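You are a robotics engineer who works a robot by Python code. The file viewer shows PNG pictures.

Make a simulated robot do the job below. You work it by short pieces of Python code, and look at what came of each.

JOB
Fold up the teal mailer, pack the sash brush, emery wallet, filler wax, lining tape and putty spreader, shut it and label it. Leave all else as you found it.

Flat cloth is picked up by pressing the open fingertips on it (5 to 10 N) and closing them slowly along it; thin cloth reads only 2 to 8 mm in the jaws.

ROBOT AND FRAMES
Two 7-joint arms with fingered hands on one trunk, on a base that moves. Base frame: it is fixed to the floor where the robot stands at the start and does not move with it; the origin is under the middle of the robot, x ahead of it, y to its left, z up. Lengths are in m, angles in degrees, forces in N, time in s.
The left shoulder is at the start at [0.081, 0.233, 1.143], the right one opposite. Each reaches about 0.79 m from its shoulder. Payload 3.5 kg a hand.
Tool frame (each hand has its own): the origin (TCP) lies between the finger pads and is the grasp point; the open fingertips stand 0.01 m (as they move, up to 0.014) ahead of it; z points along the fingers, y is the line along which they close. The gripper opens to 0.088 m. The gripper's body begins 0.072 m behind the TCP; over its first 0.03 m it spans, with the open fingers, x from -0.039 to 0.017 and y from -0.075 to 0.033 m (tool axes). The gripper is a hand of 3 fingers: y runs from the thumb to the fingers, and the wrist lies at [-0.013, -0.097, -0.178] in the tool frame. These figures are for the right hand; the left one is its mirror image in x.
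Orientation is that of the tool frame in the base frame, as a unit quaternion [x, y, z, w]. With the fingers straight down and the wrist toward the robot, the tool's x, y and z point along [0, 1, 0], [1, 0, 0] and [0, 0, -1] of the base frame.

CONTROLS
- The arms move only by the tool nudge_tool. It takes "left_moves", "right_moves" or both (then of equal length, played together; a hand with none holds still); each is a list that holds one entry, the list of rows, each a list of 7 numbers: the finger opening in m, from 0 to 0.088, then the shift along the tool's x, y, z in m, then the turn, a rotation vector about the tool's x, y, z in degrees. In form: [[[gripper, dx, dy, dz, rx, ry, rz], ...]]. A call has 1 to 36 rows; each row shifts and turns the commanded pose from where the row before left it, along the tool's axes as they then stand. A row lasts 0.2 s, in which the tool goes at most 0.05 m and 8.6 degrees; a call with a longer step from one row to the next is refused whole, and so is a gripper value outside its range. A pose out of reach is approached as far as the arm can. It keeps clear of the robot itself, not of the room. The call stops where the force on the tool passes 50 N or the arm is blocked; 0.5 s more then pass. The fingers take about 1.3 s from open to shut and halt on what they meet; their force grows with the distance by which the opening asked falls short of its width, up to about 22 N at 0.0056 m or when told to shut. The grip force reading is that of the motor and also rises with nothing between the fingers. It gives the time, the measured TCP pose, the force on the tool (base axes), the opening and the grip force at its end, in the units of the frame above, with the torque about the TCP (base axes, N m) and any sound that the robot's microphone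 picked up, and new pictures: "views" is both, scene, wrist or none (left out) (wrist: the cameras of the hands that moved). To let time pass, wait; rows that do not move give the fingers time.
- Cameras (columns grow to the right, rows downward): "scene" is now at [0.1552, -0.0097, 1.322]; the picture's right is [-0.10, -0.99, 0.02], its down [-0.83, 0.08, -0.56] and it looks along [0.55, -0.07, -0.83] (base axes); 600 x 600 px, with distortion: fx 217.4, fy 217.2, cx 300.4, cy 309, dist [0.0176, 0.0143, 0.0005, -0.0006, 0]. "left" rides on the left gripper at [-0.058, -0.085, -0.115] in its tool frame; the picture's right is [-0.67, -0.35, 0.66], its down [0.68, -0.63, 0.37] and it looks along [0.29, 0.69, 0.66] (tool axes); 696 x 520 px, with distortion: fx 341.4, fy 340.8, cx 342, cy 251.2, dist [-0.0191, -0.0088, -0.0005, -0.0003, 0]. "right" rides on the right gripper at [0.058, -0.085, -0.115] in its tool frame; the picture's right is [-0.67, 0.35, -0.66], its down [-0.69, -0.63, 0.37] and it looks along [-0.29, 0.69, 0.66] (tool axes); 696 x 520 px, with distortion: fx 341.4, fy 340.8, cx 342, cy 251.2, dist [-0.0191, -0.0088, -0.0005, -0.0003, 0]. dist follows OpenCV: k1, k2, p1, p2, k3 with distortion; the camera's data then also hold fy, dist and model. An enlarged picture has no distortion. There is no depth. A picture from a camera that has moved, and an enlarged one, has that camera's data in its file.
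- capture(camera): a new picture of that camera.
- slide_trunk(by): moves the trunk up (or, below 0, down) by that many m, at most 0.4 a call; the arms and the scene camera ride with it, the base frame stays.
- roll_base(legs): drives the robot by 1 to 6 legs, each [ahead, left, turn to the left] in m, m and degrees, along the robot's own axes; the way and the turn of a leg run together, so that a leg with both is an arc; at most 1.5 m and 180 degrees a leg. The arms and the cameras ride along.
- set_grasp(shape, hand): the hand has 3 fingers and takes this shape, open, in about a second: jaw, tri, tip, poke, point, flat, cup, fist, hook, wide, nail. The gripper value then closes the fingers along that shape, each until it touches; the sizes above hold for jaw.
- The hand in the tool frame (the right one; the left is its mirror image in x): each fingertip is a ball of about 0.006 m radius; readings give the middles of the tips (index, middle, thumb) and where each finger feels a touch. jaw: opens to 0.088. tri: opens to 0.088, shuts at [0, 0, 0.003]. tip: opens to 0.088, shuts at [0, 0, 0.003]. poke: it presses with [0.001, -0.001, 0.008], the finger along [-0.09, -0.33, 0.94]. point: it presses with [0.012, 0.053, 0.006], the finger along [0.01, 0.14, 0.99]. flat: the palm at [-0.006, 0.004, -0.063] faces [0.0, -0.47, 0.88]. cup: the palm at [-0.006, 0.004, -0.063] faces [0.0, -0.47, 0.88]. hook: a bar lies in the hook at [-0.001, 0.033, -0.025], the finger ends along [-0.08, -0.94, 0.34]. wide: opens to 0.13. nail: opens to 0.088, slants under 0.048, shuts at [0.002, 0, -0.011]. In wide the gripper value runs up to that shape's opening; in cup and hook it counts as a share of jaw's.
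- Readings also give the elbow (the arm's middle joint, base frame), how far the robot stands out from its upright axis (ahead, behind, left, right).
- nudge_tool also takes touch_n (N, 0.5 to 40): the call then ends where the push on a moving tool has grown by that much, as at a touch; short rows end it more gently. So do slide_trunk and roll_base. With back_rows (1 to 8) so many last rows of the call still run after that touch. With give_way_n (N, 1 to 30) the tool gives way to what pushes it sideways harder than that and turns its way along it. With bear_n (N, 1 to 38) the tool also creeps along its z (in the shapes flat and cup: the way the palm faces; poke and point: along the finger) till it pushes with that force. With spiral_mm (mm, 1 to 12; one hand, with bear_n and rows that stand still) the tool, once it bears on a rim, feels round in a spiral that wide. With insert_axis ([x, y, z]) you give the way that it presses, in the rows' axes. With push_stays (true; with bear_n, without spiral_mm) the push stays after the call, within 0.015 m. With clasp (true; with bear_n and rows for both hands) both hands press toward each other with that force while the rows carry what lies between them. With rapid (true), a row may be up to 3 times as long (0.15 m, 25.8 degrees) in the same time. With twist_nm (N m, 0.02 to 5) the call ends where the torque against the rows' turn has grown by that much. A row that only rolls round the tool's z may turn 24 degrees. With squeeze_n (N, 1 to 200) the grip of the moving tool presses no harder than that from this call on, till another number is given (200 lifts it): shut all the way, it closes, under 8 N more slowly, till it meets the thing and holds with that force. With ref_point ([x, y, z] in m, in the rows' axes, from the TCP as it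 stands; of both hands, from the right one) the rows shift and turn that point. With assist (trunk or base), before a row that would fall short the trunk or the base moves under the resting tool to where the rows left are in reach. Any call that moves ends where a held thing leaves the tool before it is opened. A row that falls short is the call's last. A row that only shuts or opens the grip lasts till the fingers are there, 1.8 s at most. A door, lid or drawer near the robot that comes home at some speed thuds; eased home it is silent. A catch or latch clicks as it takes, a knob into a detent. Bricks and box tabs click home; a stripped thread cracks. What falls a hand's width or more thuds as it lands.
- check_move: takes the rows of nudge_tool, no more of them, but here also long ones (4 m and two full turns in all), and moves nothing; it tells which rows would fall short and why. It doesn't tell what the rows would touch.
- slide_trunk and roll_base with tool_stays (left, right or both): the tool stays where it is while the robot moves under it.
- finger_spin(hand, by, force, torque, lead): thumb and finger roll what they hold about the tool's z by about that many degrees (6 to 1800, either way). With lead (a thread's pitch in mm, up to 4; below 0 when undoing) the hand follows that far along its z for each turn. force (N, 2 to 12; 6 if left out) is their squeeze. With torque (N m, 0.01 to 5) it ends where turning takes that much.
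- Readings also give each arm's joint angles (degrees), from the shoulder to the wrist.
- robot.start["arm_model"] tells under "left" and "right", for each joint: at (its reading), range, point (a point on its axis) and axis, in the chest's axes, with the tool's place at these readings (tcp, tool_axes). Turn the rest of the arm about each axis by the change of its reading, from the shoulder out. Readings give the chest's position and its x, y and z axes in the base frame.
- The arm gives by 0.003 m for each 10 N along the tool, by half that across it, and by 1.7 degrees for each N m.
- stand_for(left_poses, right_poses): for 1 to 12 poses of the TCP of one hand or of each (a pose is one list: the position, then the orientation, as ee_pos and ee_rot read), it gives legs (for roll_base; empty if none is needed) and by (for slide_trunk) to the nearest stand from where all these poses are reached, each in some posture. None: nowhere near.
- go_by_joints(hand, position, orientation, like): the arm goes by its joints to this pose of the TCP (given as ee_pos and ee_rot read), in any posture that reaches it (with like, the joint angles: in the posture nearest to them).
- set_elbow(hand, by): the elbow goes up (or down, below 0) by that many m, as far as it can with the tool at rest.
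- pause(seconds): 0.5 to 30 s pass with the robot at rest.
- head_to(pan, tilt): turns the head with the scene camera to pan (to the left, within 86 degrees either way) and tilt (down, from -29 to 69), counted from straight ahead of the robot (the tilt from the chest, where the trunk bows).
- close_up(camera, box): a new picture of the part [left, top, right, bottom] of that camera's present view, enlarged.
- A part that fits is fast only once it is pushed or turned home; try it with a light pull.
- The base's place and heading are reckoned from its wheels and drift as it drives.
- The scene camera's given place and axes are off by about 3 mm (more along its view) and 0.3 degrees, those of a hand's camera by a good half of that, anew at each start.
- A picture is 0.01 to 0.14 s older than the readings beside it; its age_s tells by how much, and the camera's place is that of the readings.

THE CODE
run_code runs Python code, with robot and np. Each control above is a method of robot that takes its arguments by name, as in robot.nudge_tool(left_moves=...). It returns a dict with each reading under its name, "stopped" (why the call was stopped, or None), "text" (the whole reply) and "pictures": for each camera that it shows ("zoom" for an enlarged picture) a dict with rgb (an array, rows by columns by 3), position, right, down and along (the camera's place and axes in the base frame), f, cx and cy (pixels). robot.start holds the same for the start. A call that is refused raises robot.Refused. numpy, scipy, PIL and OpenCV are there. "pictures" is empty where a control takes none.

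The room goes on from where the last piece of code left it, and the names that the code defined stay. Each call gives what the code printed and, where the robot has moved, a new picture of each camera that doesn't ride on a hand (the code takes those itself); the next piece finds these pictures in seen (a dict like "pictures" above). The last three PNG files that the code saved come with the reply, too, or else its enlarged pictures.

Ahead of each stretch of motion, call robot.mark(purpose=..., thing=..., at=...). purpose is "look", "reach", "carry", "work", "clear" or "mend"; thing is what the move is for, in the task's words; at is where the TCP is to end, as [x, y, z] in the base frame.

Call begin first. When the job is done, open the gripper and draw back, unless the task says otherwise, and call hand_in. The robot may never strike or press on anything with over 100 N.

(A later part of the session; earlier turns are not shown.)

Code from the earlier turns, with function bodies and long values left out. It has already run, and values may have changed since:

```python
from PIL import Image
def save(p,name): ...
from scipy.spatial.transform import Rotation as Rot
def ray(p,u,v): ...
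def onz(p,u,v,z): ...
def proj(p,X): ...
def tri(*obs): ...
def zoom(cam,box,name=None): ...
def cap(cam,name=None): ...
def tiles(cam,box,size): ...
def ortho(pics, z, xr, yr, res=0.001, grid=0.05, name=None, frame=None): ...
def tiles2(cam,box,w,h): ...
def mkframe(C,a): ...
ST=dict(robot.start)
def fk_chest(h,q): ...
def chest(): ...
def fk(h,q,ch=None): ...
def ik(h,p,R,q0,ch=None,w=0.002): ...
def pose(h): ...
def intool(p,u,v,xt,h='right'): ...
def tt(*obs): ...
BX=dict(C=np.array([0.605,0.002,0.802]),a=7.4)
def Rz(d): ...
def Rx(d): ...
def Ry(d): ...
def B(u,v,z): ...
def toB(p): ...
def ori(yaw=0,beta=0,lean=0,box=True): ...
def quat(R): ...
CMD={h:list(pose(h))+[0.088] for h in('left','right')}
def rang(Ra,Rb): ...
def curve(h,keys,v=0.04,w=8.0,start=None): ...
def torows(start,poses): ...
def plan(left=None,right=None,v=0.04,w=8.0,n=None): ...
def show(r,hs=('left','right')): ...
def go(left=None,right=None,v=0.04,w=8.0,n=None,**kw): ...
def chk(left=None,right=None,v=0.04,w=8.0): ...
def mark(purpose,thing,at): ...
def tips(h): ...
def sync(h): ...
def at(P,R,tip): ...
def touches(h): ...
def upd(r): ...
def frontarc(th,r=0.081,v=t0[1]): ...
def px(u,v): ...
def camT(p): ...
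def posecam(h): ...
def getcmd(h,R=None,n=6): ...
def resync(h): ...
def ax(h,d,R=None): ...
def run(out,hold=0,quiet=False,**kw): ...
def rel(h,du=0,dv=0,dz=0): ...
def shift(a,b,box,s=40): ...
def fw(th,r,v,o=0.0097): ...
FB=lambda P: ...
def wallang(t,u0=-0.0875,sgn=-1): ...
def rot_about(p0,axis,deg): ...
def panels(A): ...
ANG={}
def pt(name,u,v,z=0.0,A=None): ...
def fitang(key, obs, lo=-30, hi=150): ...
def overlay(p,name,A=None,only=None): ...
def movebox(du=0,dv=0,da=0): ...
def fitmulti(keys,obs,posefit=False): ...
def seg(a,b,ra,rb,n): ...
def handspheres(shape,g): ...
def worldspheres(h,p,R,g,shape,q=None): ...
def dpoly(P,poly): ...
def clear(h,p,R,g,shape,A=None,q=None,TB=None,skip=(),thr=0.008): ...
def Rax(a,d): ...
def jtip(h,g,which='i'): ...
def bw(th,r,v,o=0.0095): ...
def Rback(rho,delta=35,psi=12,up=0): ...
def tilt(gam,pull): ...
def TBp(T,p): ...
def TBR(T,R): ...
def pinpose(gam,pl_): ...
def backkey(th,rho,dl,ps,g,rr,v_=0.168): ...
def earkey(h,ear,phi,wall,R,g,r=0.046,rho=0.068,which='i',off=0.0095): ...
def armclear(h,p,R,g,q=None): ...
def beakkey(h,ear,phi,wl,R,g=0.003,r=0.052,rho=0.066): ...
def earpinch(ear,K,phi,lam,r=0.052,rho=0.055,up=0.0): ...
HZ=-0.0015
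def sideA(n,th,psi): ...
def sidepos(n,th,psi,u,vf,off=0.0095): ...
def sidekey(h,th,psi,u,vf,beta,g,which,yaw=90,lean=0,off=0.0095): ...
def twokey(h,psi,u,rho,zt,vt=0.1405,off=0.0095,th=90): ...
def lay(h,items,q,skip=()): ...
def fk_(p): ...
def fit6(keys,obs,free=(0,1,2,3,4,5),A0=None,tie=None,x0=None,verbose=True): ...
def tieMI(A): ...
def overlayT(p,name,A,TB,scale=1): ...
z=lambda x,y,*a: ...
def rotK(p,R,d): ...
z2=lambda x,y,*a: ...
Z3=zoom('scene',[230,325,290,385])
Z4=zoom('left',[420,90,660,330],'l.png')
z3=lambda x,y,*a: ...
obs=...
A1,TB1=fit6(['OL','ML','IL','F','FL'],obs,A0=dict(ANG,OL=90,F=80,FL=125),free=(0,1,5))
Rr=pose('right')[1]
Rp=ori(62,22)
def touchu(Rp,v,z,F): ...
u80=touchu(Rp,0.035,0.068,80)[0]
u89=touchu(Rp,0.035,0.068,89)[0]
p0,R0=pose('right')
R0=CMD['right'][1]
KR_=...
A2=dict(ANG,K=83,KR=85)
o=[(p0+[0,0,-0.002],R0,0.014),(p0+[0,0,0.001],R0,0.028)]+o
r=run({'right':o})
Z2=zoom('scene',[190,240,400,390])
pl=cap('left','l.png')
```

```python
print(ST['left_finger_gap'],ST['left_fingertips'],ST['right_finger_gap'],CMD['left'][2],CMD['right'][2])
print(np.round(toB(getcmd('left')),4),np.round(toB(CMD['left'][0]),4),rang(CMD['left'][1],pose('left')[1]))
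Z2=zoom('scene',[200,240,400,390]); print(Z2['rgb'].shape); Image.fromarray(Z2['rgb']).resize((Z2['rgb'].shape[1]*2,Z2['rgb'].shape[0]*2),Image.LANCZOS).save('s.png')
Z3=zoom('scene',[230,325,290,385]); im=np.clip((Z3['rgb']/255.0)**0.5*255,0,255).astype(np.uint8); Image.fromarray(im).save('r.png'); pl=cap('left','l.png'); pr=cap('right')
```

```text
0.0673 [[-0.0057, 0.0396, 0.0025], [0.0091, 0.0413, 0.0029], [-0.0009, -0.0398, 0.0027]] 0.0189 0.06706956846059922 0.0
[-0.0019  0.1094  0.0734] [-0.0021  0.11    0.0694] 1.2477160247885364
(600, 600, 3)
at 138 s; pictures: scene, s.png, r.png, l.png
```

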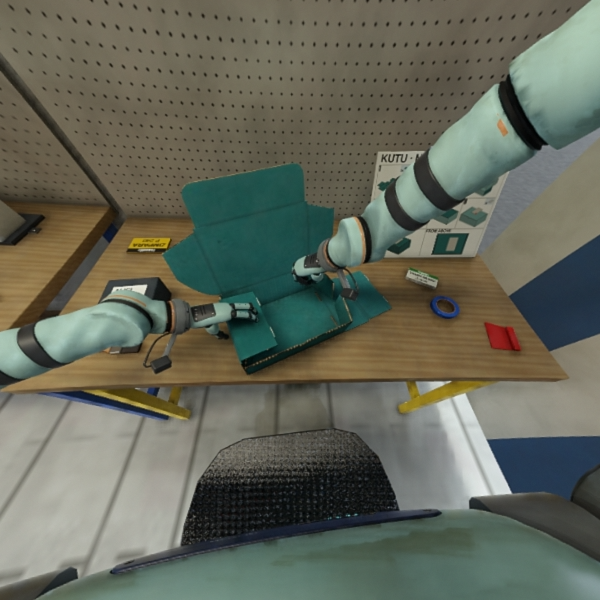

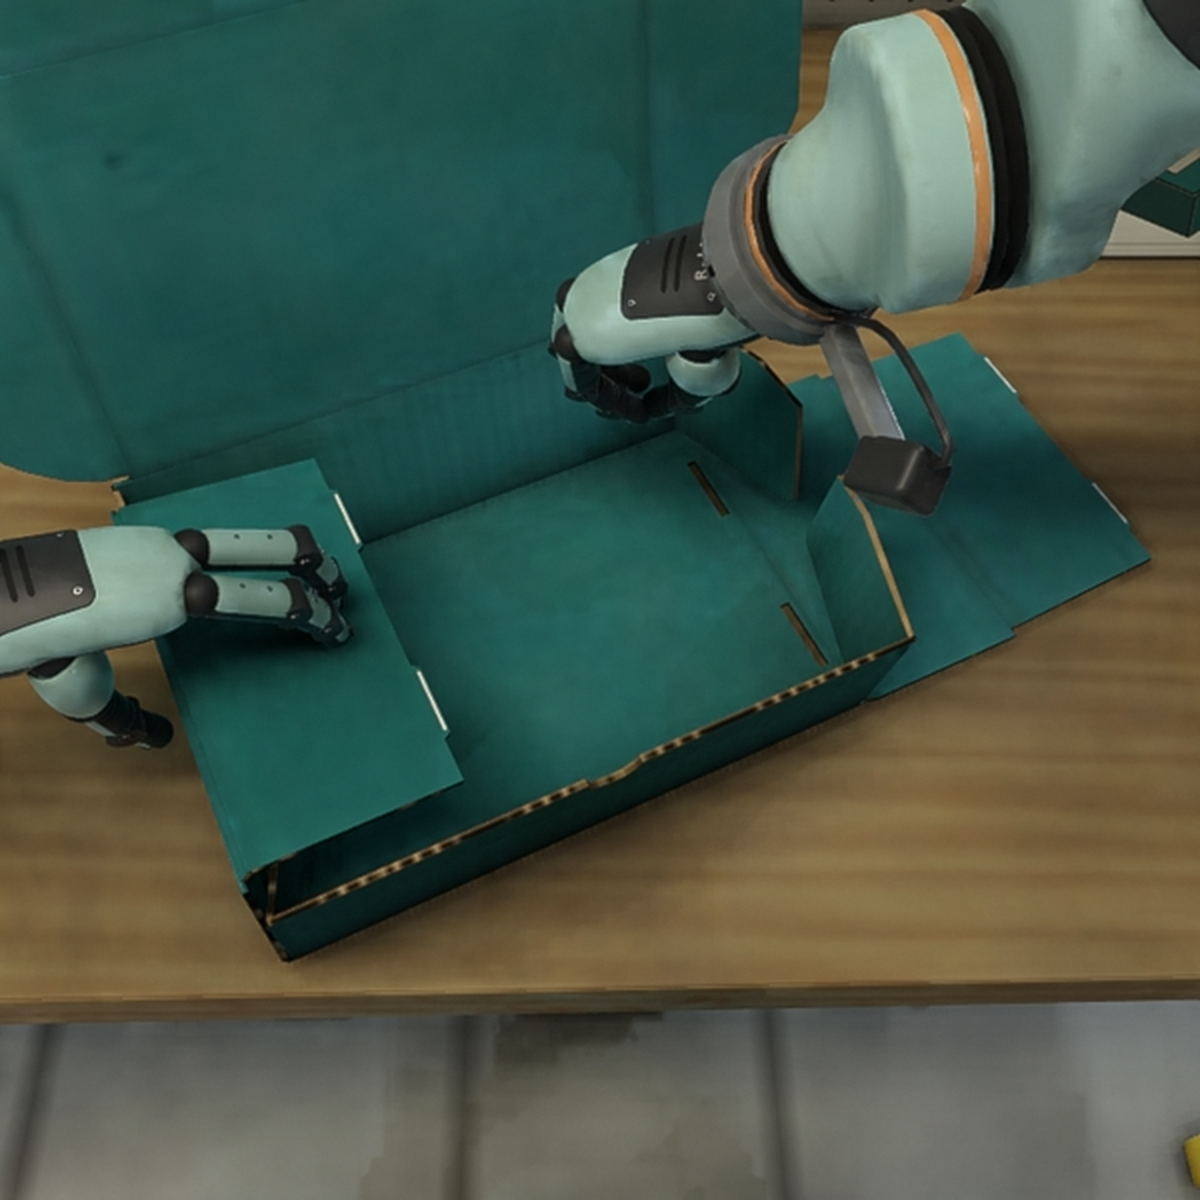

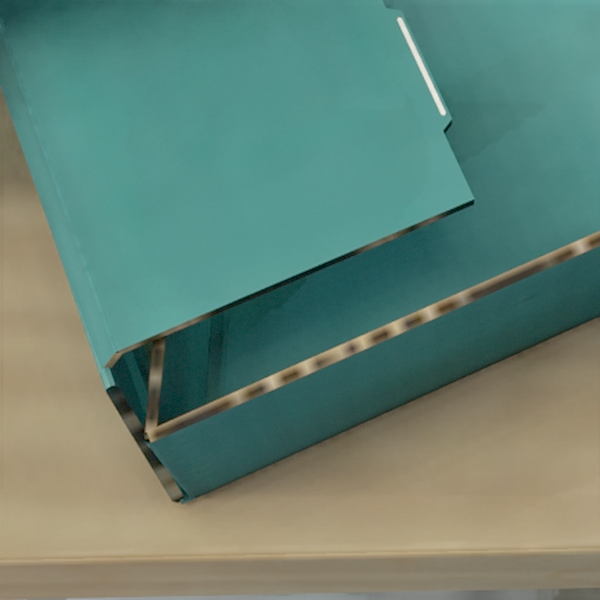

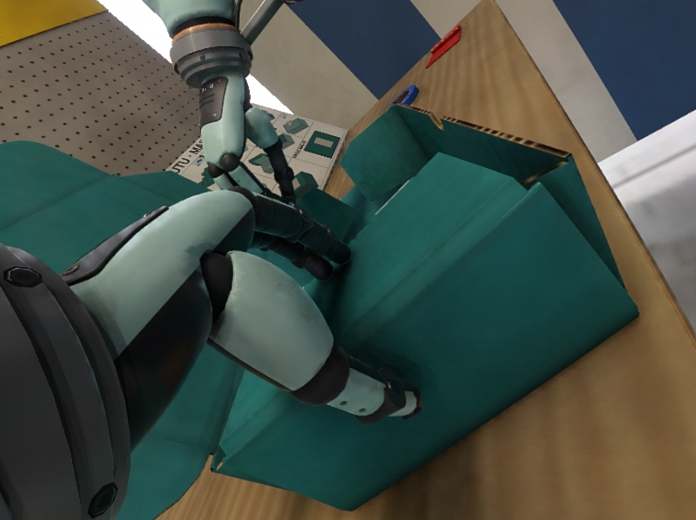

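```python
obs=[z2(462,779,'IL',-.081,.299,-.003),z2(314,459,'IL',.081,.299,-.003),z2(244,896,'OL',-.0875,.215,-.003),z2(270,923,'F',-.168,.13,-.0015),z2(912,636,'F',-.168,-.13,-.0015),z2(287,961,'base',-.089,.132,-.003),z2(1150,558,'IR',-.081,-.299),z2(960,334,'IR',.081,-.299),z2(1013,635,'OR',-.0875,-.215),z2(692,462,'base',.064,-.127),z2(726,515,'base',.028,-.127),z2(785,604,'base',-.028,-.127),z2(115,485,'K',.168,.13,-.0015),z2(796,497,'KR',.0895,-.212,-.0015),z2(801,406,'KR',.15,-.212,-.0015),z2(840,478,'FR',-.15,-.212,-.0015),z2(807,535,'FR',-.0895,-.212,0),
 (pl,439,152,'IL',-.081,.299,-.003),(pl,571,153,'F',-.168,.13,-.003),(pl,540,182,'OL',-.0875,.215,-.003),(pl,639,314,'base',-.0875,.1325,-.003),(pl,351,511,'base',.0875,.1325,-.003),(pl,214,469,'OL',.0875,.215,-.003)]
A1,TB1=fit6(['OL','IL','F','K','KR','FR'],obs,A0=dict(ANG,K=83,KR=75),free=(0,1,5))
ANG.update({k:float(v) for k,v in A1.items()}); ANG['FL']=113; movebox(TB1[0,3],TB1[1,3],np.degrees(np.arctan2(TB1[1,0],TB1[0,0])))
CMD['left'][1]=pose('left')[1]; resync('left'); CMD['right'][2]=0.0189
Rp=ori(66,22); u80=touchu(Rp,0.05,0.068,ANG['F'])[0]; u89=touchu(Rp,0.05,0.068,89)[0]; print(u80,u89)
KR_=[(B(-0.04,-0.025,0.122),ori(58,14,5),0.008),(B(u80-0.012,0.04,0.108),Rp,0.0),(B(u80-0.007,0.05,0.069),Rp,0.0)]
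o=plan(right=KR_,v=0.035)['right']
print([ (clear('right',*k,'jaw',thr=0.005),armclear('right',*k)[0]) for k in o]); chk(right=KR_)
mark('mend','teal mailer: front ear caught under the inner wall; push the front wall upright',B(u89,0.05,0.068))
r=run({'right':o})
Z2=zoom('scene',[200,240,400,390]); overlayT(Z2,'s.png',ANG,np.eye(4),2); pl=cap('left','l.png'); pr=cap('right','r.png')
```

```text
{'OL': 89.3, 'IL': 39.7, 'F': 80.8, 'K': 79.0, 'KR': 73.8, 'FR': 76.9} pose mm/deg [-0.2 -0.   0.   0.   0.  -0.1] 
res [[0.3, -0.1], [0.2, -0.8], [-1.7, -2.1], [-1.0, -0.9], [0.8, 0.1], [2.6, 1.4], [1.4, -0.4], [-0.5, -1.6], [1.9, -1.2], [0.2, -0.8], [0.6, -0.7], [0.3, -0.8], [-0.2, -0.1], [0.1, 2.7], [0.4, -1.1], [0.7, -0.8], [-0.6, 2.2], [0.2, 0.5], [1.7, 0.6], [0.7, 1.4], [1.6, 1.3], [0.3, 2.0], [2.8, -0.5]]
box {'C': array([ 0.5926, -0.0053,  0.803 ]), 'a': np.float64(20.025914701506437)}
-0.1225 -0.11149999999999999
[([], 0.111), ([], 0.102), ([], 0.092), ([], 0.083), ([], 0.078), ([], 0.085), ([], 0.1), ([], 0.102), ([], 0.092)]
8 rows: every row is in reach
right fingertips at the last pose, as now bent (base frame): [[0.449, 0.002, 0.873], [0.463, 0.006, 0.874], [0.452, -0.005, 0.874]]
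  right err mm [-0.5 -0.8 -1.9] cmd-target [-0.5 -0.5 -0.7] deg 0.28
t 140.2 stopped: None
  right pos [0.4536, -0.0036, 0.8701] box [-0.13    0.0492  0.0671] F [-0.5  0.1  0. ] gap 0.0 gf 22.0 q [97.5, 57.6, -113.9, 135.9, -21.5, -16.9, 105.3] elb [0.477, -0.3964, 1.166]
  > left_touch: [-, [0.0099, 0.0401, 0.0099], -]
  > right joints allow a turn about the tool's z of: [30.0, -240.0]
at 140 s; pictures: scene, s.png, l.png, r.png
```

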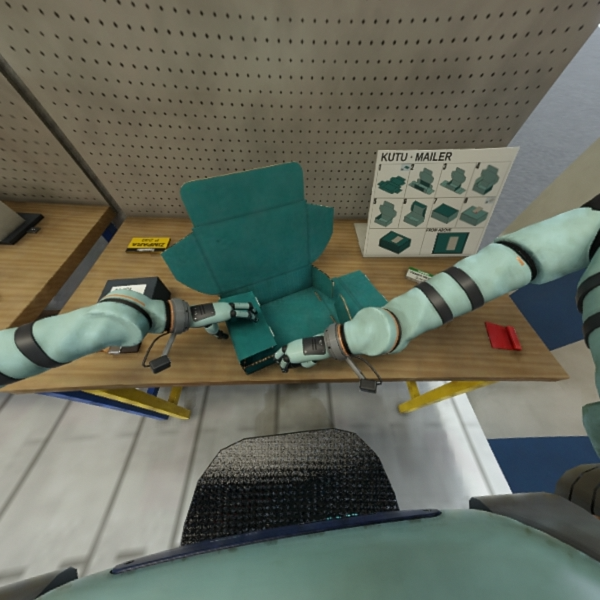

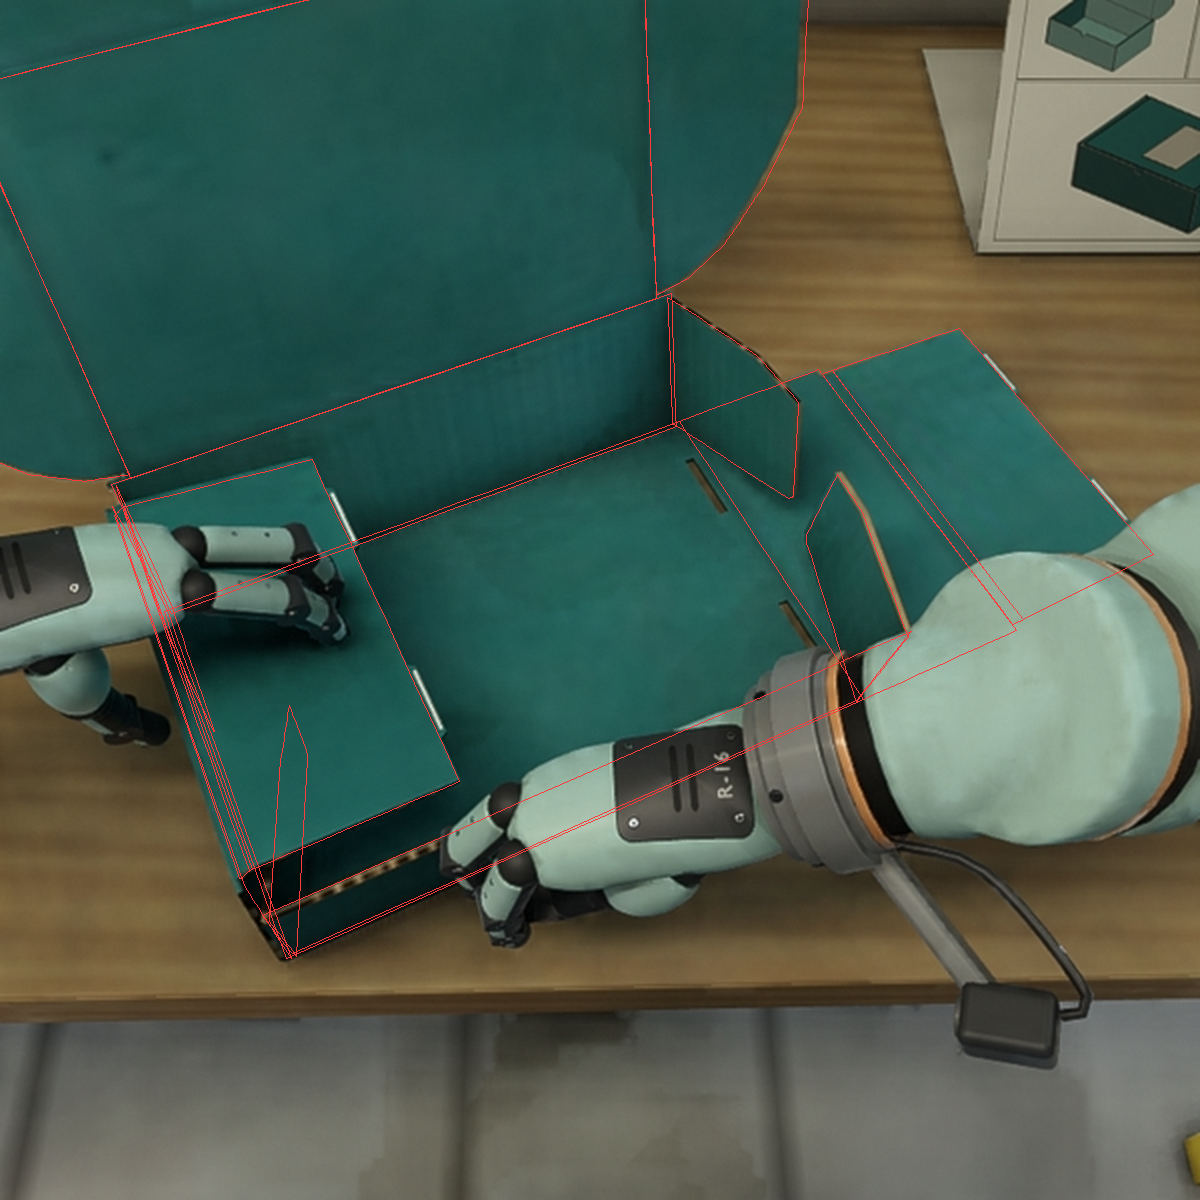

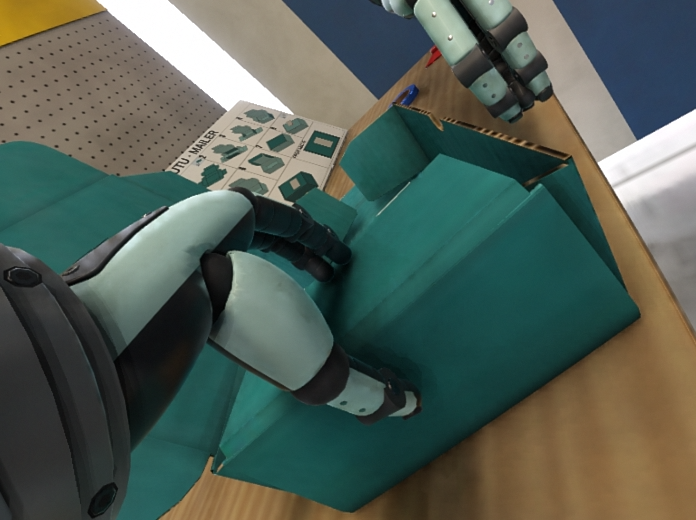

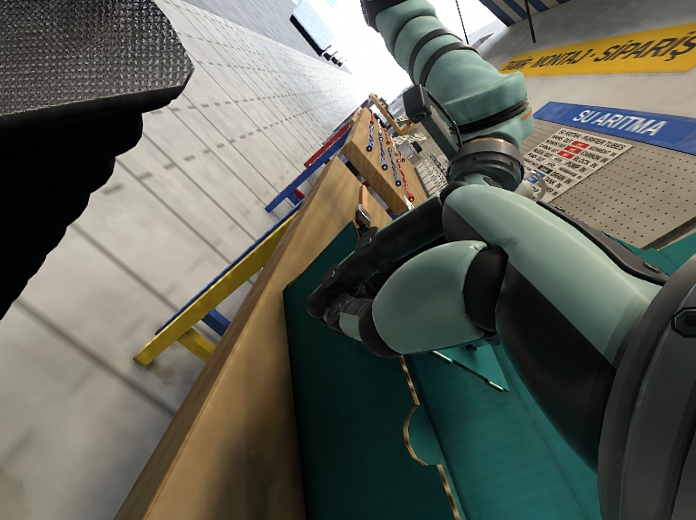

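```python
r=go(right=[(B(u89+0.0015,0.05,0.069),Rp,0.0)],n=3,hold=1)
print(r['left_wrist_force'],touches('right'),touches('left'))
Z2=zoom('scene',[200,240,400,390]); overlayT(Z2,'s.png',dict(ANG,F=89,FL=90),np.eye(4),2); pl=cap('left','l.png'); pr=cap('right','r.png')
```

```text
right err mm [-0.7 -0.3 -0.6] cmd-target [ 0.   0.1 -0.3] deg 0.28
t 141.4 stopped: None
  right pos [0.4716, 0.0035, 0.8714] box [-0.1107  0.0497  0.0684] F [-1.2 -0.2  0.7] gap 0.0 gf 21.9 q [97.6, 56.5, -111.9, 132.1, -21.4, -13.4, 105.2] elb [0.4793, -0.391, 1.1643]
  > left_touch: [-, [0.01, 0.0378, 0.0095], -]
  > right_touch: [-, [-0.0136, 0.0195, -0.0037], -]
  > right joints allow a turn about the tool's z of: [50.0, -250.0]
[-0.7, -0.4, 2.0] [None, array([-0.0915,  0.0595,  0.0792]), None] [None, array([0.0065, 0.0701, 0.0788]), None]
at 141 s; pictures: scene, s.png, l.png, r.png
```

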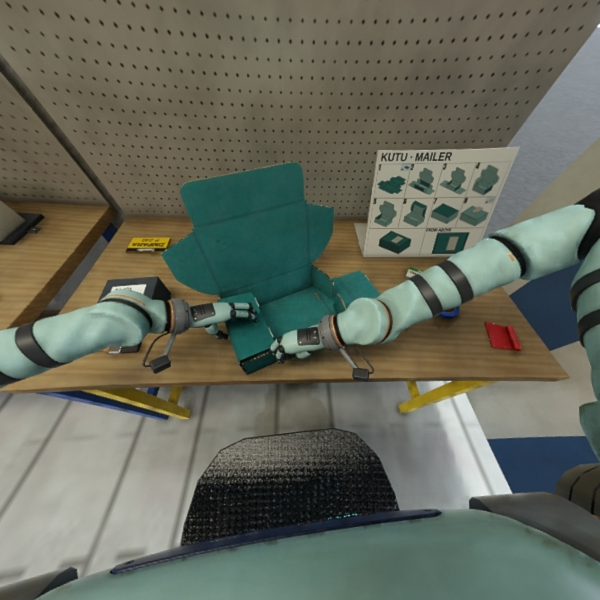

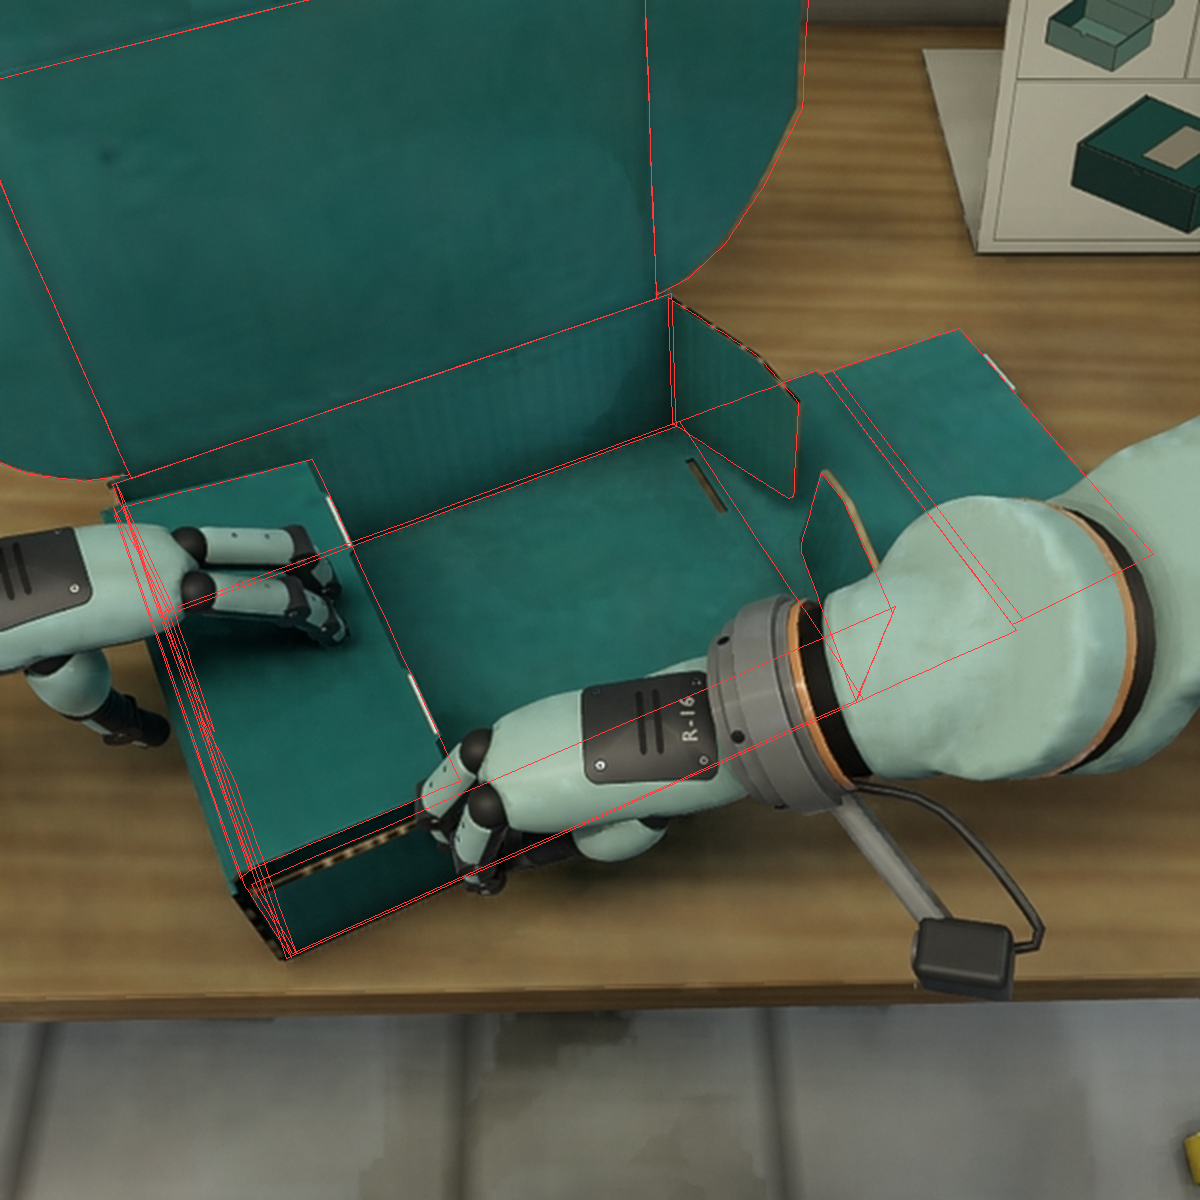

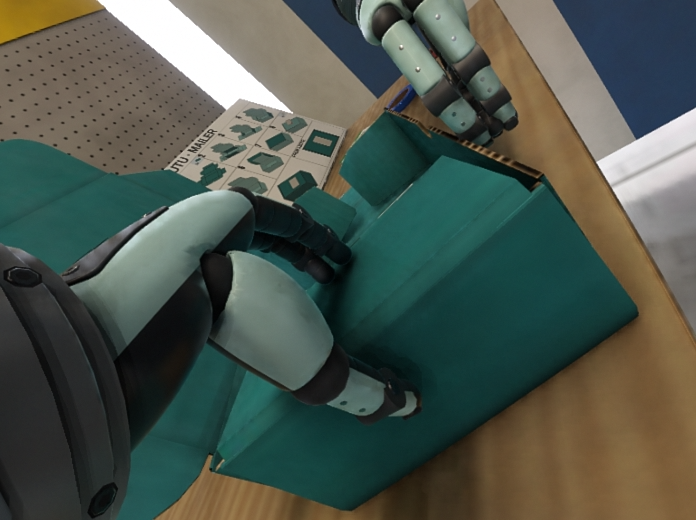

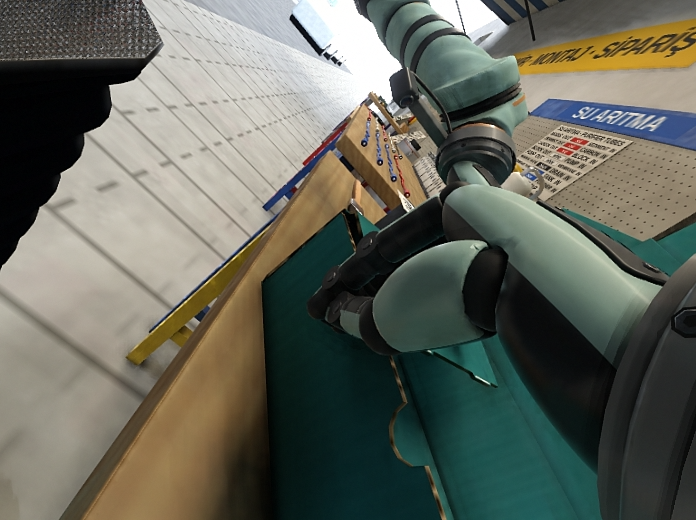

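```python
def gam(p,name,g=0.5,s=1):
    I=Image.fromarray(np.clip((p['rgb']/255.0)**g*255,0,255).astype(np.uint8))
    if s!=1: I=I.resize((I.width*s,I.height*s),Image.LANCZOS)
    I.save(name); return I
Za=zoom('scene',[232,340,272,380]); Zb=zoom('scene',[205,275,245,315]); Zc=zoom('left',[490,140,590,240]); Zd=zoom('left',[180,410,280,510])
I=Image.new('RGB',(1200,1200))
for i,p in enumerate([Za,Zb,Zc,Zd]): I.paste(gam(p,'t.png').resize((600,600)),((i%2)*600,(i//2)*600))
I.save('s.png'); import os; os.remove('t.png')
```

```text
at 141 s; pictures: s.png
```

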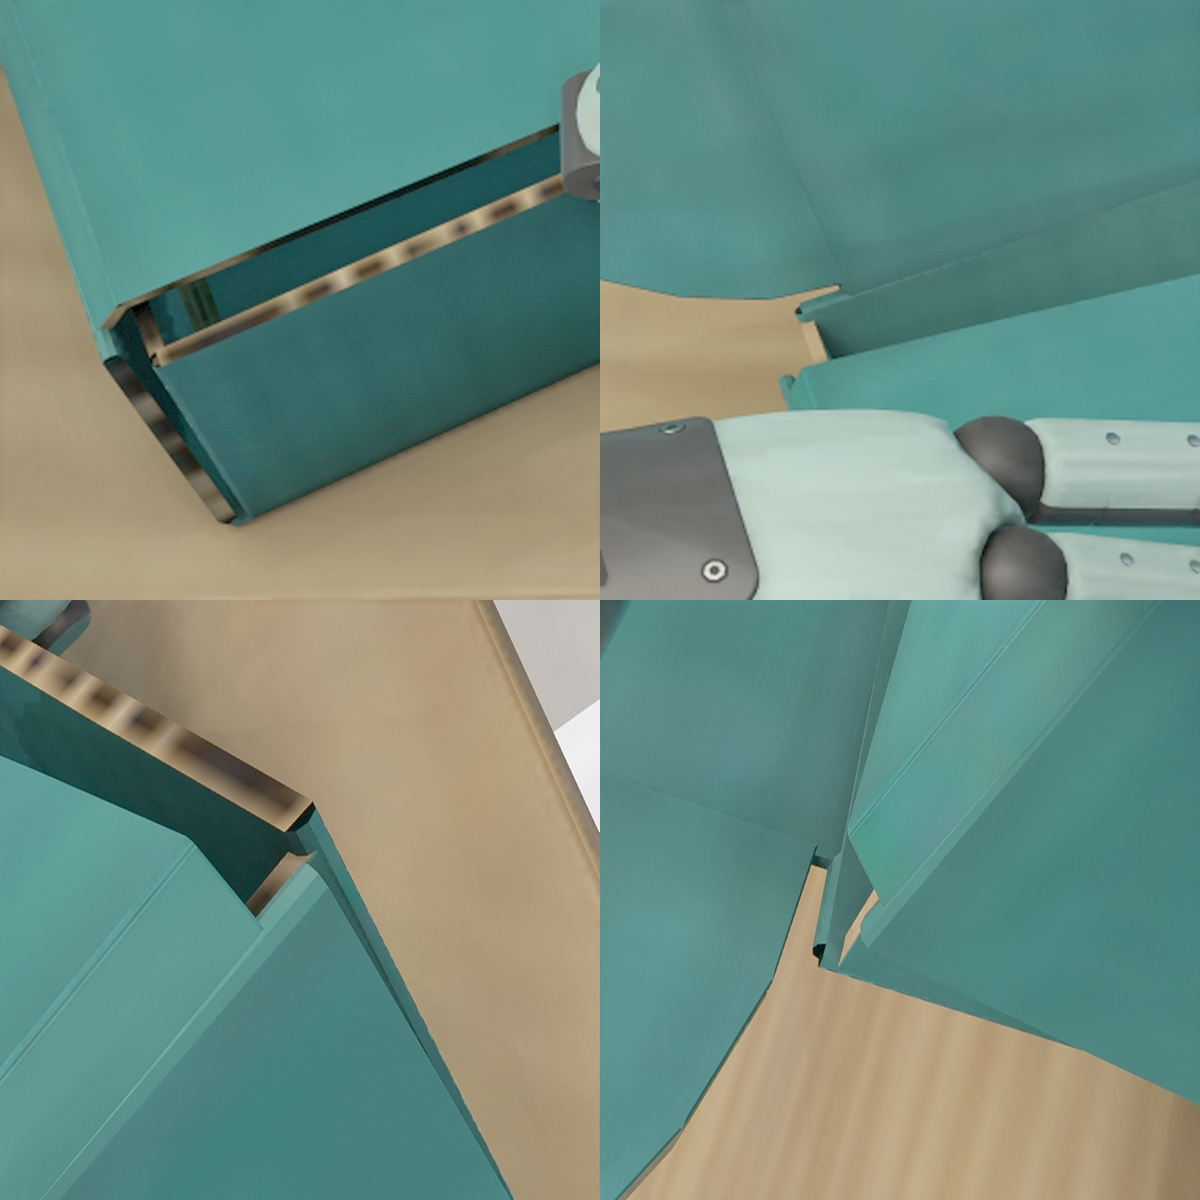

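```python
ANG.update(F=88,FL=90,KL=90); TH=88
R2=[twokey('left',psi,0,rho,zt,vt,th=TH) for psi,rho,zt,vt in[(112,.060,.050,.1445),(128,.057,.045,.1425),(147,.054,.038,.1415)]]
for k,A in R2: print(np.round(toB(k[0]),3),round(k[2],3),armclear('left',*k))
mark('work','teal mailer: roll the left inner wall',R2[-1][0][0])
r=go(left=[k for k,A in R2],n=7,hold=1)
print(touches('left'),r['right_wrist_force'],r['left_fingertips'])
ANG.update({k:v for k,v in R2[-1][1].items() if k in('OL','ML','IL')})
Z2=zoom('scene',[190,260,310,380]); overlayT(Z2,'s.png',ANG,np.eye(4),2); pl=cap('left','l.png')
```

```text
[-0.002  0.108  0.064] 0.063 (0.074, 'imid', 'mmid')
[-0.002  0.111  0.054] 0.051 (0.076, 'imid', 'mmid')
[-0.002  0.117  0.044] 0.036 (0.079, 'iprox', 'mmid')
  left err mm [-1.9 -4.6 13.8] cmd-target [-0.5  0.4  0.4] deg 2.18
t 143.1 stopped: None
  left pos [0.5504, 0.0992, 0.8605] box [-0.0039  0.1126  0.0575] F [ 1.2 -1.3 33.4] gap 0.0645 gf 5.2 q [53.3, 66.4, -55.9, 126.4, 84.3, -49.2, 11.6] elb [0.3921, 0.4743, 1.0461]
  > left_touch: [[-0.0051, 0.0384, 0.0056], [0.009, 0.0427, 0.0084], -]
  > left joints allow a turn about the tool's z of: [250.0, -90.0]
[array([-0.0089,  0.0738,  0.0573]), array([0.0052, 0.0692, 0.0553]), None] [0.0, 0.2, -0.1] [[-0.0047, 0.0396, 0.0021], [0.01, 0.0422, 0.0019], [-0.0001, -0.0323, 0.0046]]
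at 144 s; pictures: scene, s.png, l.png
```

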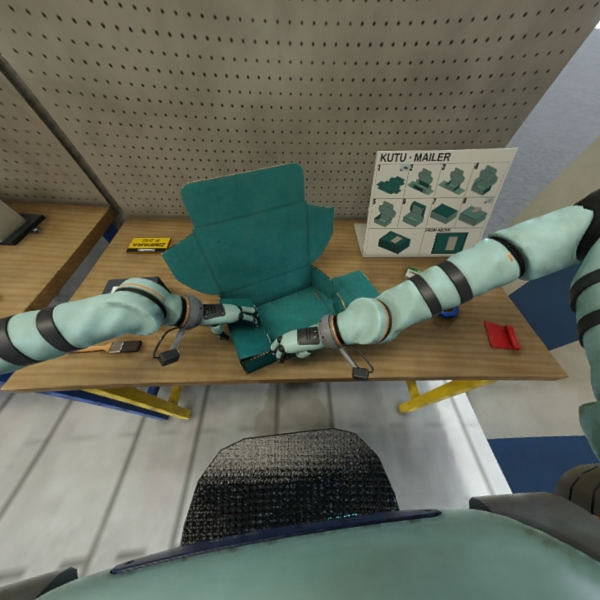

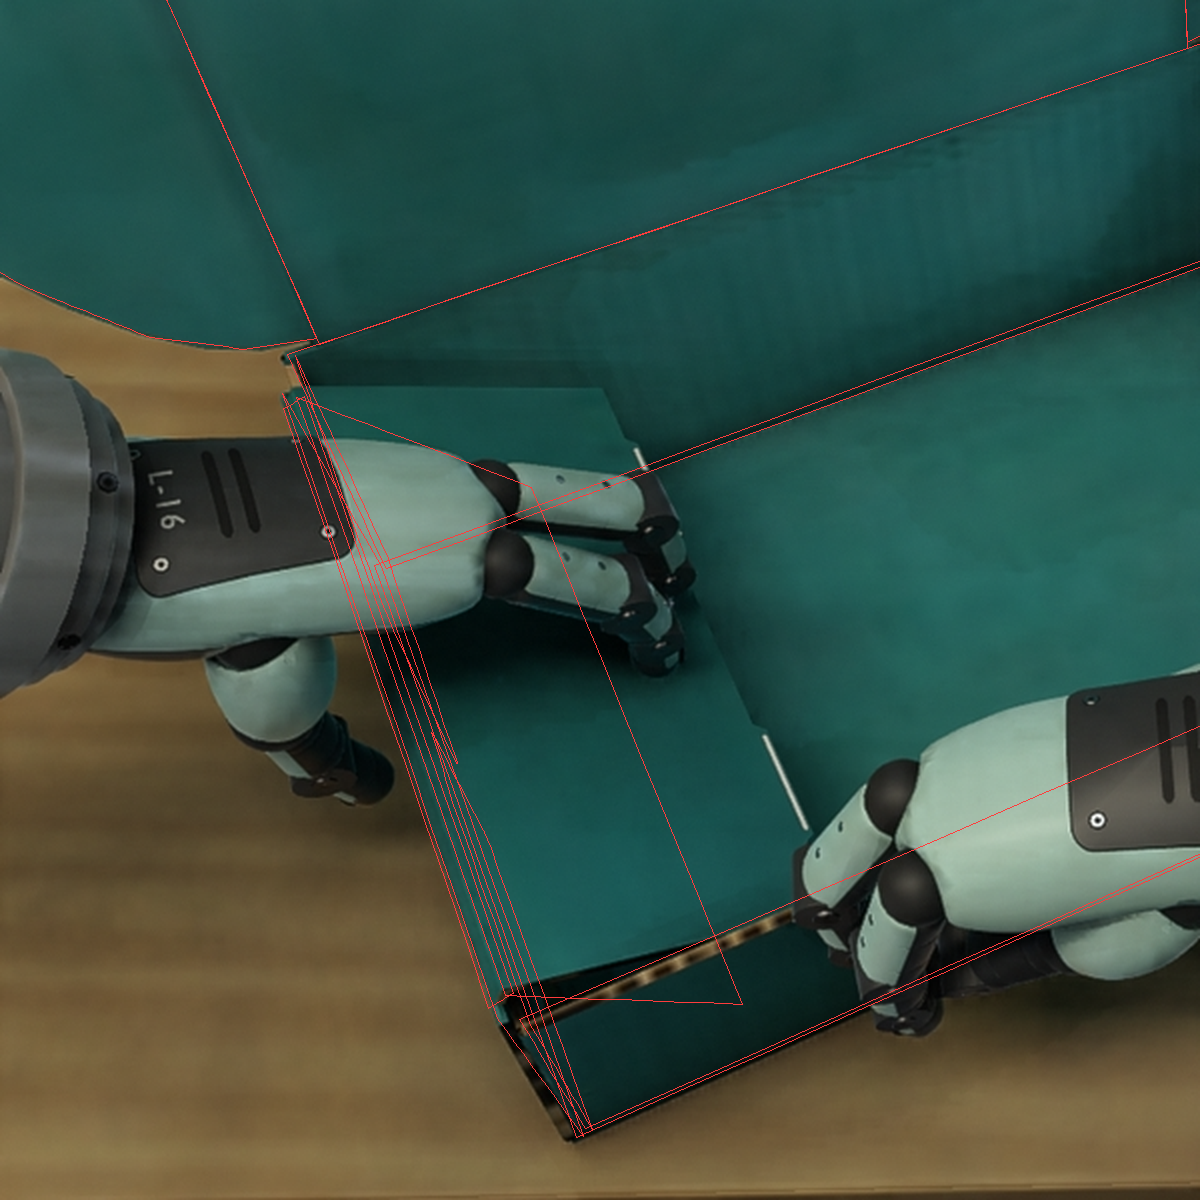

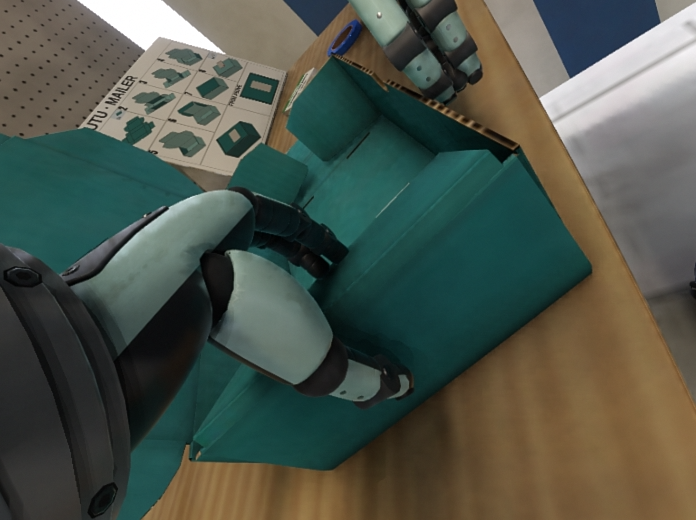

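```python
Za=zoom('scene',[232,340,272,380]); Zb=zoom('scene',[210,280,250,320]); Zc=zoom('left',[460,110,560,210]); Zd=zoom('left',[160,400,260,500])
def quad(ps,name,g=0.5):
    I=Image.new('RGB',(1200,600*((len(ps)+1)//2)))
    for i,p in enumerate(ps): I.paste(Image.fromarray(np.clip((p['rgb']/255.0)**g*255,0,255).astype(np.uint8)).resize((600,600)),((i%2)*600,(i//2)*600))
    I.save(name)
quad([Za,Zb,Zc,Zd],'s.png'); pr=cap('right'); gam(pr,'r.png',0.7)
print(clear('left',*pose('left'),0.0645,'jaw',dict(ANG,OL=89,ML=65,IL=55),thr=0.012))
print({k:v for k,v in ST.items() if k.startswith('left') and ('torque' in k or 'force' in k)})
print(np.round((Rz(BX['a']).T@pose('left')[1]),2))
```

```text
[(-2.2, 'mtip', 'IL'), (-2.1, 'itip', 'IL'), (7.2, 'imid', 'IL'), (7.9, 'mmid', 'IL'), (8.6, 'tmid', 'OL'), (8.7, 'ttip', 'OL'), (9.5, 'tmid', 'ML')]
{'left_wrist_force': [1.6, -0.8, 33.4], 'left_wrist_torque': [-1.27, -0.55, 0.05], 'left_grasp_force': 5.2, 'left_mean force': [-0.14, 0.54, -0.11]}
[[ 1.    0.    0.01]
 [ 0.   -0.99 -0.14]
 [ 0.01  0.14 -0.99]]
at 147 s; pictures: s.png, r.png
```

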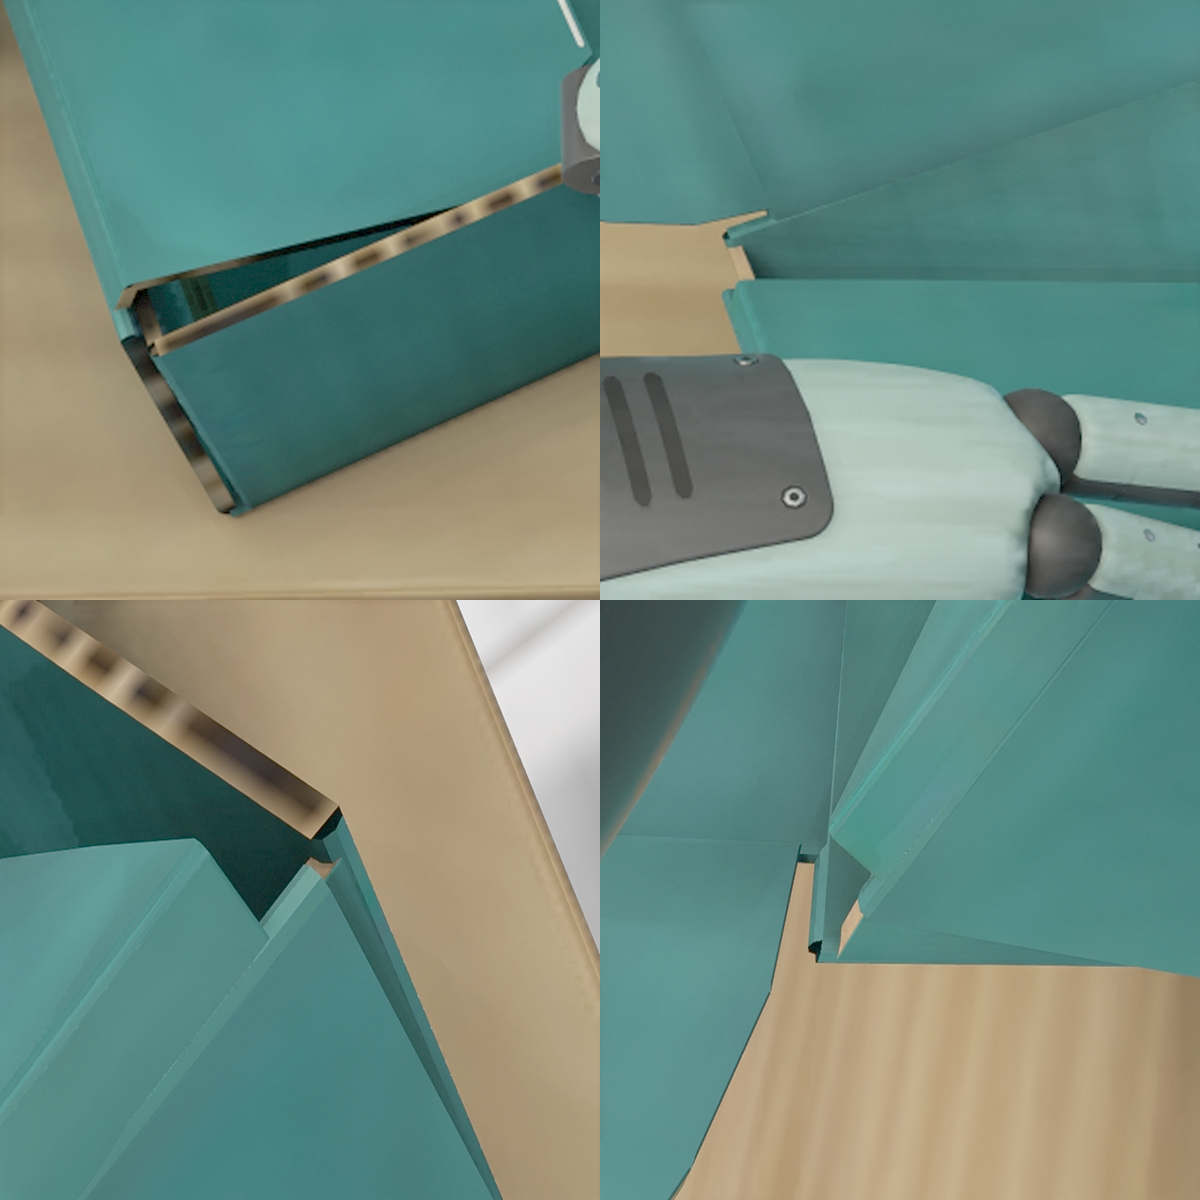

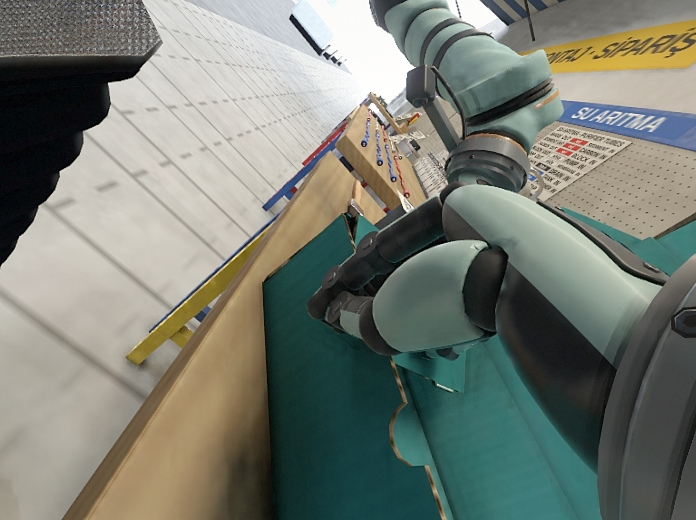

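```python
r=upd(robot.pause(seconds=0.5)); show(r); print(r['left_fingertips'],touches('left'))
for k,v in handspheres('jaw',0.07).items(): print(k,[(np.round(c,4).tolist(),rr) for c,rr in v][:8])
```

```text
t 149.6 stopped: None
  left pos [0.5515, 0.1003, 0.8597] box [-0.0025  0.1133  0.0567] F [-0.1 -2.7 29.3] gap 0.0644 gf 4.9 q [53.2, 66.4, -56.0, 126.4, 84.2, -49.2, 11.6] elb [0.3906, 0.4755, 1.0436]
  right pos [0.47, 0.0027, 0.872] box [-0.1124  0.0495  0.069 ] F [0.3 0.2 0.5] gap 0.0 gf 22.0 q [97.4, 56.4, -111.8, 131.8, -21.5, -13.2, 105.2] elb [0.4831, -0.3905, 1.1634]
  > left_mean force: [0.83, -1.2, 29.72]
  > left_touch: [[-0.0046, 0.038, 0.0052], [0.0089, 0.0422, 0.0076], -]
  > right_mean force: [0.72, 0.0, 0.07]
[[-0.0047, 0.0396, 0.0021], [0.01, 0.0422, 0.0019], [-0.0001, -0.0323, 0.0046]] [array([-0.007 ,  0.0749,  0.0569]), array([0.0065, 0.0705, 0.0552]), None]
itip [([0.005, 0.0405, 0.0022], 0.0065)]
imid [([0.005, 0.0406, -0.0103], np.float64(0.0075)), ([0.005, 0.0398, -0.0193], np.float64(0.00775)), ([0.005, 0.039, -0.0283], np.float64(0.008))]
iprox [([0.005, 0.0357, -0.0375], np.float64(0.00825)), ([0.005, 0.0325, -0.0467], np.float64(0.0085)), ([0.005, 0.0292, -0.0558], np.float64(0.008749999999999999)), ([0.005, 0.026, -0.065], np.float64(0.009))]
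mtip [([-0.009, 0.0415, 0.0032], 0.0065)]
mmid [([-0.01, 0.0416, -0.0103], np.float64(0.0075)), ([-0.0105, 0.0418, -0.0198], np.float64(0.00775)), ([-0.011, 0.042, -0.0293], np.float64(0.008))]
mprox [([-0.0112, 0.0382, -0.0388], np.float64(0.00825)), ([-0.0115, 0.0345, -0.0482], np.float64(0.0085)), ([-0.0118, 0.0308, -0.0576], np.float64(0.008749999999999999)), ([-0.012, 0.027, -0.067], np.float64(0.009))]
ttip [([0.0, -0.041, 0.0012], 0.0067)]
tmid [([0.0, -0.04, -0.0156], np.float64(0.008)), ([0.0, -0.0378, -0.0286], np.float64(0.00875)), ([0.0, -0.0356, -0.0416], np.float64(0.0095))]
tprox [([0.0008, -0.0327, -0.0502], np.float64(0.010624999999999999)), ([0.0015, -0.0298, -0.0588], np.float64(0.01175)), ([0.0023, -0.0269, -0.0674], np.float64(0.012875000000000001)), ([0.003, -0.024, -0.076], np.float64(0.014))]
palm [([0.002, 0.02, -0.073], np.float64(0.014)), ([0.001, 0.0075, -0.0798], np.float64(0.0155)), ([0.0, -0.005, -0.0865], np.float64(0.017)), ([-0.001, -0.0175, -0.0932], np.float64(0.018500000000000003)), ([-0.002, -0.03, -0.1], np.float64(0.02)), ([-0.012, 0.02, -0.075], np.float64(0.013)), ([-0.014, 0.0075, -0.0812], np.float64(0.01475)), ([-0.016, -0.005, -0.0875], np.float64(0.0165))]
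flange [([0.014, -0.05, -0.116], 0.014), ([0.0088, -0.0373, -0.1255], 0.014), ([-0.0047, -0.0295, -0.1314], 0.014), ([-0.0213, -0.0295, -0.1314], 0.014), ([-0.0348, -0.0373, -0.1255], 0.014), ([-0.04, -0.05, -0.116], 0.014), ([-0.0348, -0.0627, -0.1065], 0.014), ([-0.0213, -0.0705, -0.1006], 0.014)]
wrist [([-0.013, -0.072, -0.145], 0.04), ([-0.013, -0.097, -0.178], 0.054)]
cam [([0.062, -0.097, -0.124], 0.021), ([0.02, -0.07, -0.115], np.float64(0.009)), ([0.035, -0.08, -0.1185], np.float64(0.009)), ([0.05, -0.09, -0.122], np.float64(0.009))]
at 150 s; pictures: scene
```

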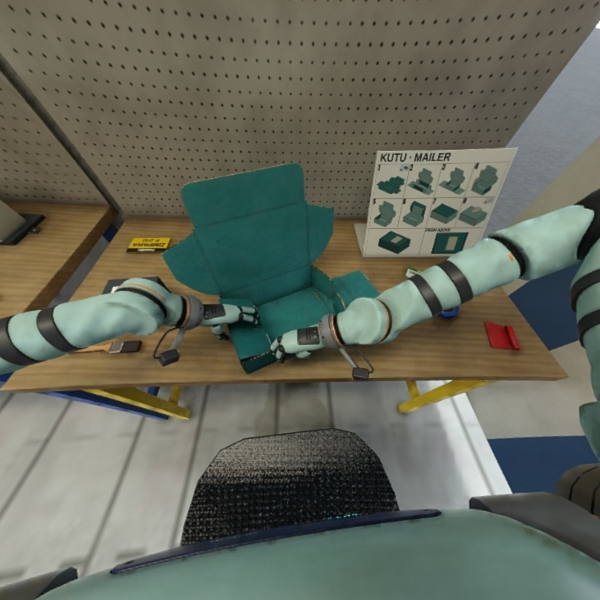

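```python
ANG.update(OL=90,ML=64,IL=54,F=88,KL=100)
def earpose(A,along=0.045,hgt=0.052,lean=-16,beta=0):
    T=panels(A)['KR']; P=(T@np.array([0.0875+hgt,-0.13-along,HZ,1]))[:3]
    n=T[:3,2]; yaw=np.degrees(np.arctan2(n[1],n[0]))
    return B(*P),ori(yaw,beta,lean),yaw
pE,RE,yw=earpose(ANG); print(toB(pE),yw)
up=-RE[:,2]
KE=[(B(-0.118,0.03,0.108),ori(70,18,-3),0.005),(B(-0.05,-0.08,0.128),ori(92,6,-12),0.025),(pE+up*0.05,RE,0.032),(pE,RE,0.032)]
o=plan(right=KE,v=0.038)['right']
for k in o: print(np.round(toB(k[0]),3),round(k[2],3),clear('right',*k,'jaw',thr=0.01),armclear('right',*k)[0])
pU,RU=rotK(pE,RE,11); print(toB(pU),clear('right',pU,RU,0.003,'jaw',dict(ANG,K=91),thr=0.012))
chk(right=KE+[(pU,RU,0.0)])
```

```text
[ 0.055  -0.1426  0.0578] 105.92045783454493
[-0.117  0.033  0.105] 0.004 [] 0.09
[-0.115  0.009  0.116] 0.01 [] 0.101
[-0.096 -0.026  0.123] 0.016 [] 0.11
[-0.067 -0.062  0.127] 0.021 [] 0.124
[-0.04  -0.089  0.128] 0.026 [] 0.139
[-0.005 -0.117  0.123] 0.028 [] 0.158
[ 0.028 -0.139  0.114] 0.03 [] 0.176
[ 0.046 -0.147  0.099] 0.032 [] 0.181
[ 0.055 -0.143  0.058] 0.032 [] 0.175
[ 0.0443 -0.1426  0.0505] [(-0.4, 'ttip', 'KR'), (0.2, 'itip', 'KR'), (1.4, 'mtip', 'KR'), (7.6, 'imid', 'KR'), (7.7, 'tmid', 'KR'), (8.8, 'mmid', 'KR')]
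11 rows: every row is in reach
right fingertips at the last pose, as now bent (base frame): [[0.68, -0.127, 0.849], [0.688, -0.116, 0.855], [0.682, -0.121, 0.854]]
at 152 s; pictures: scene
```

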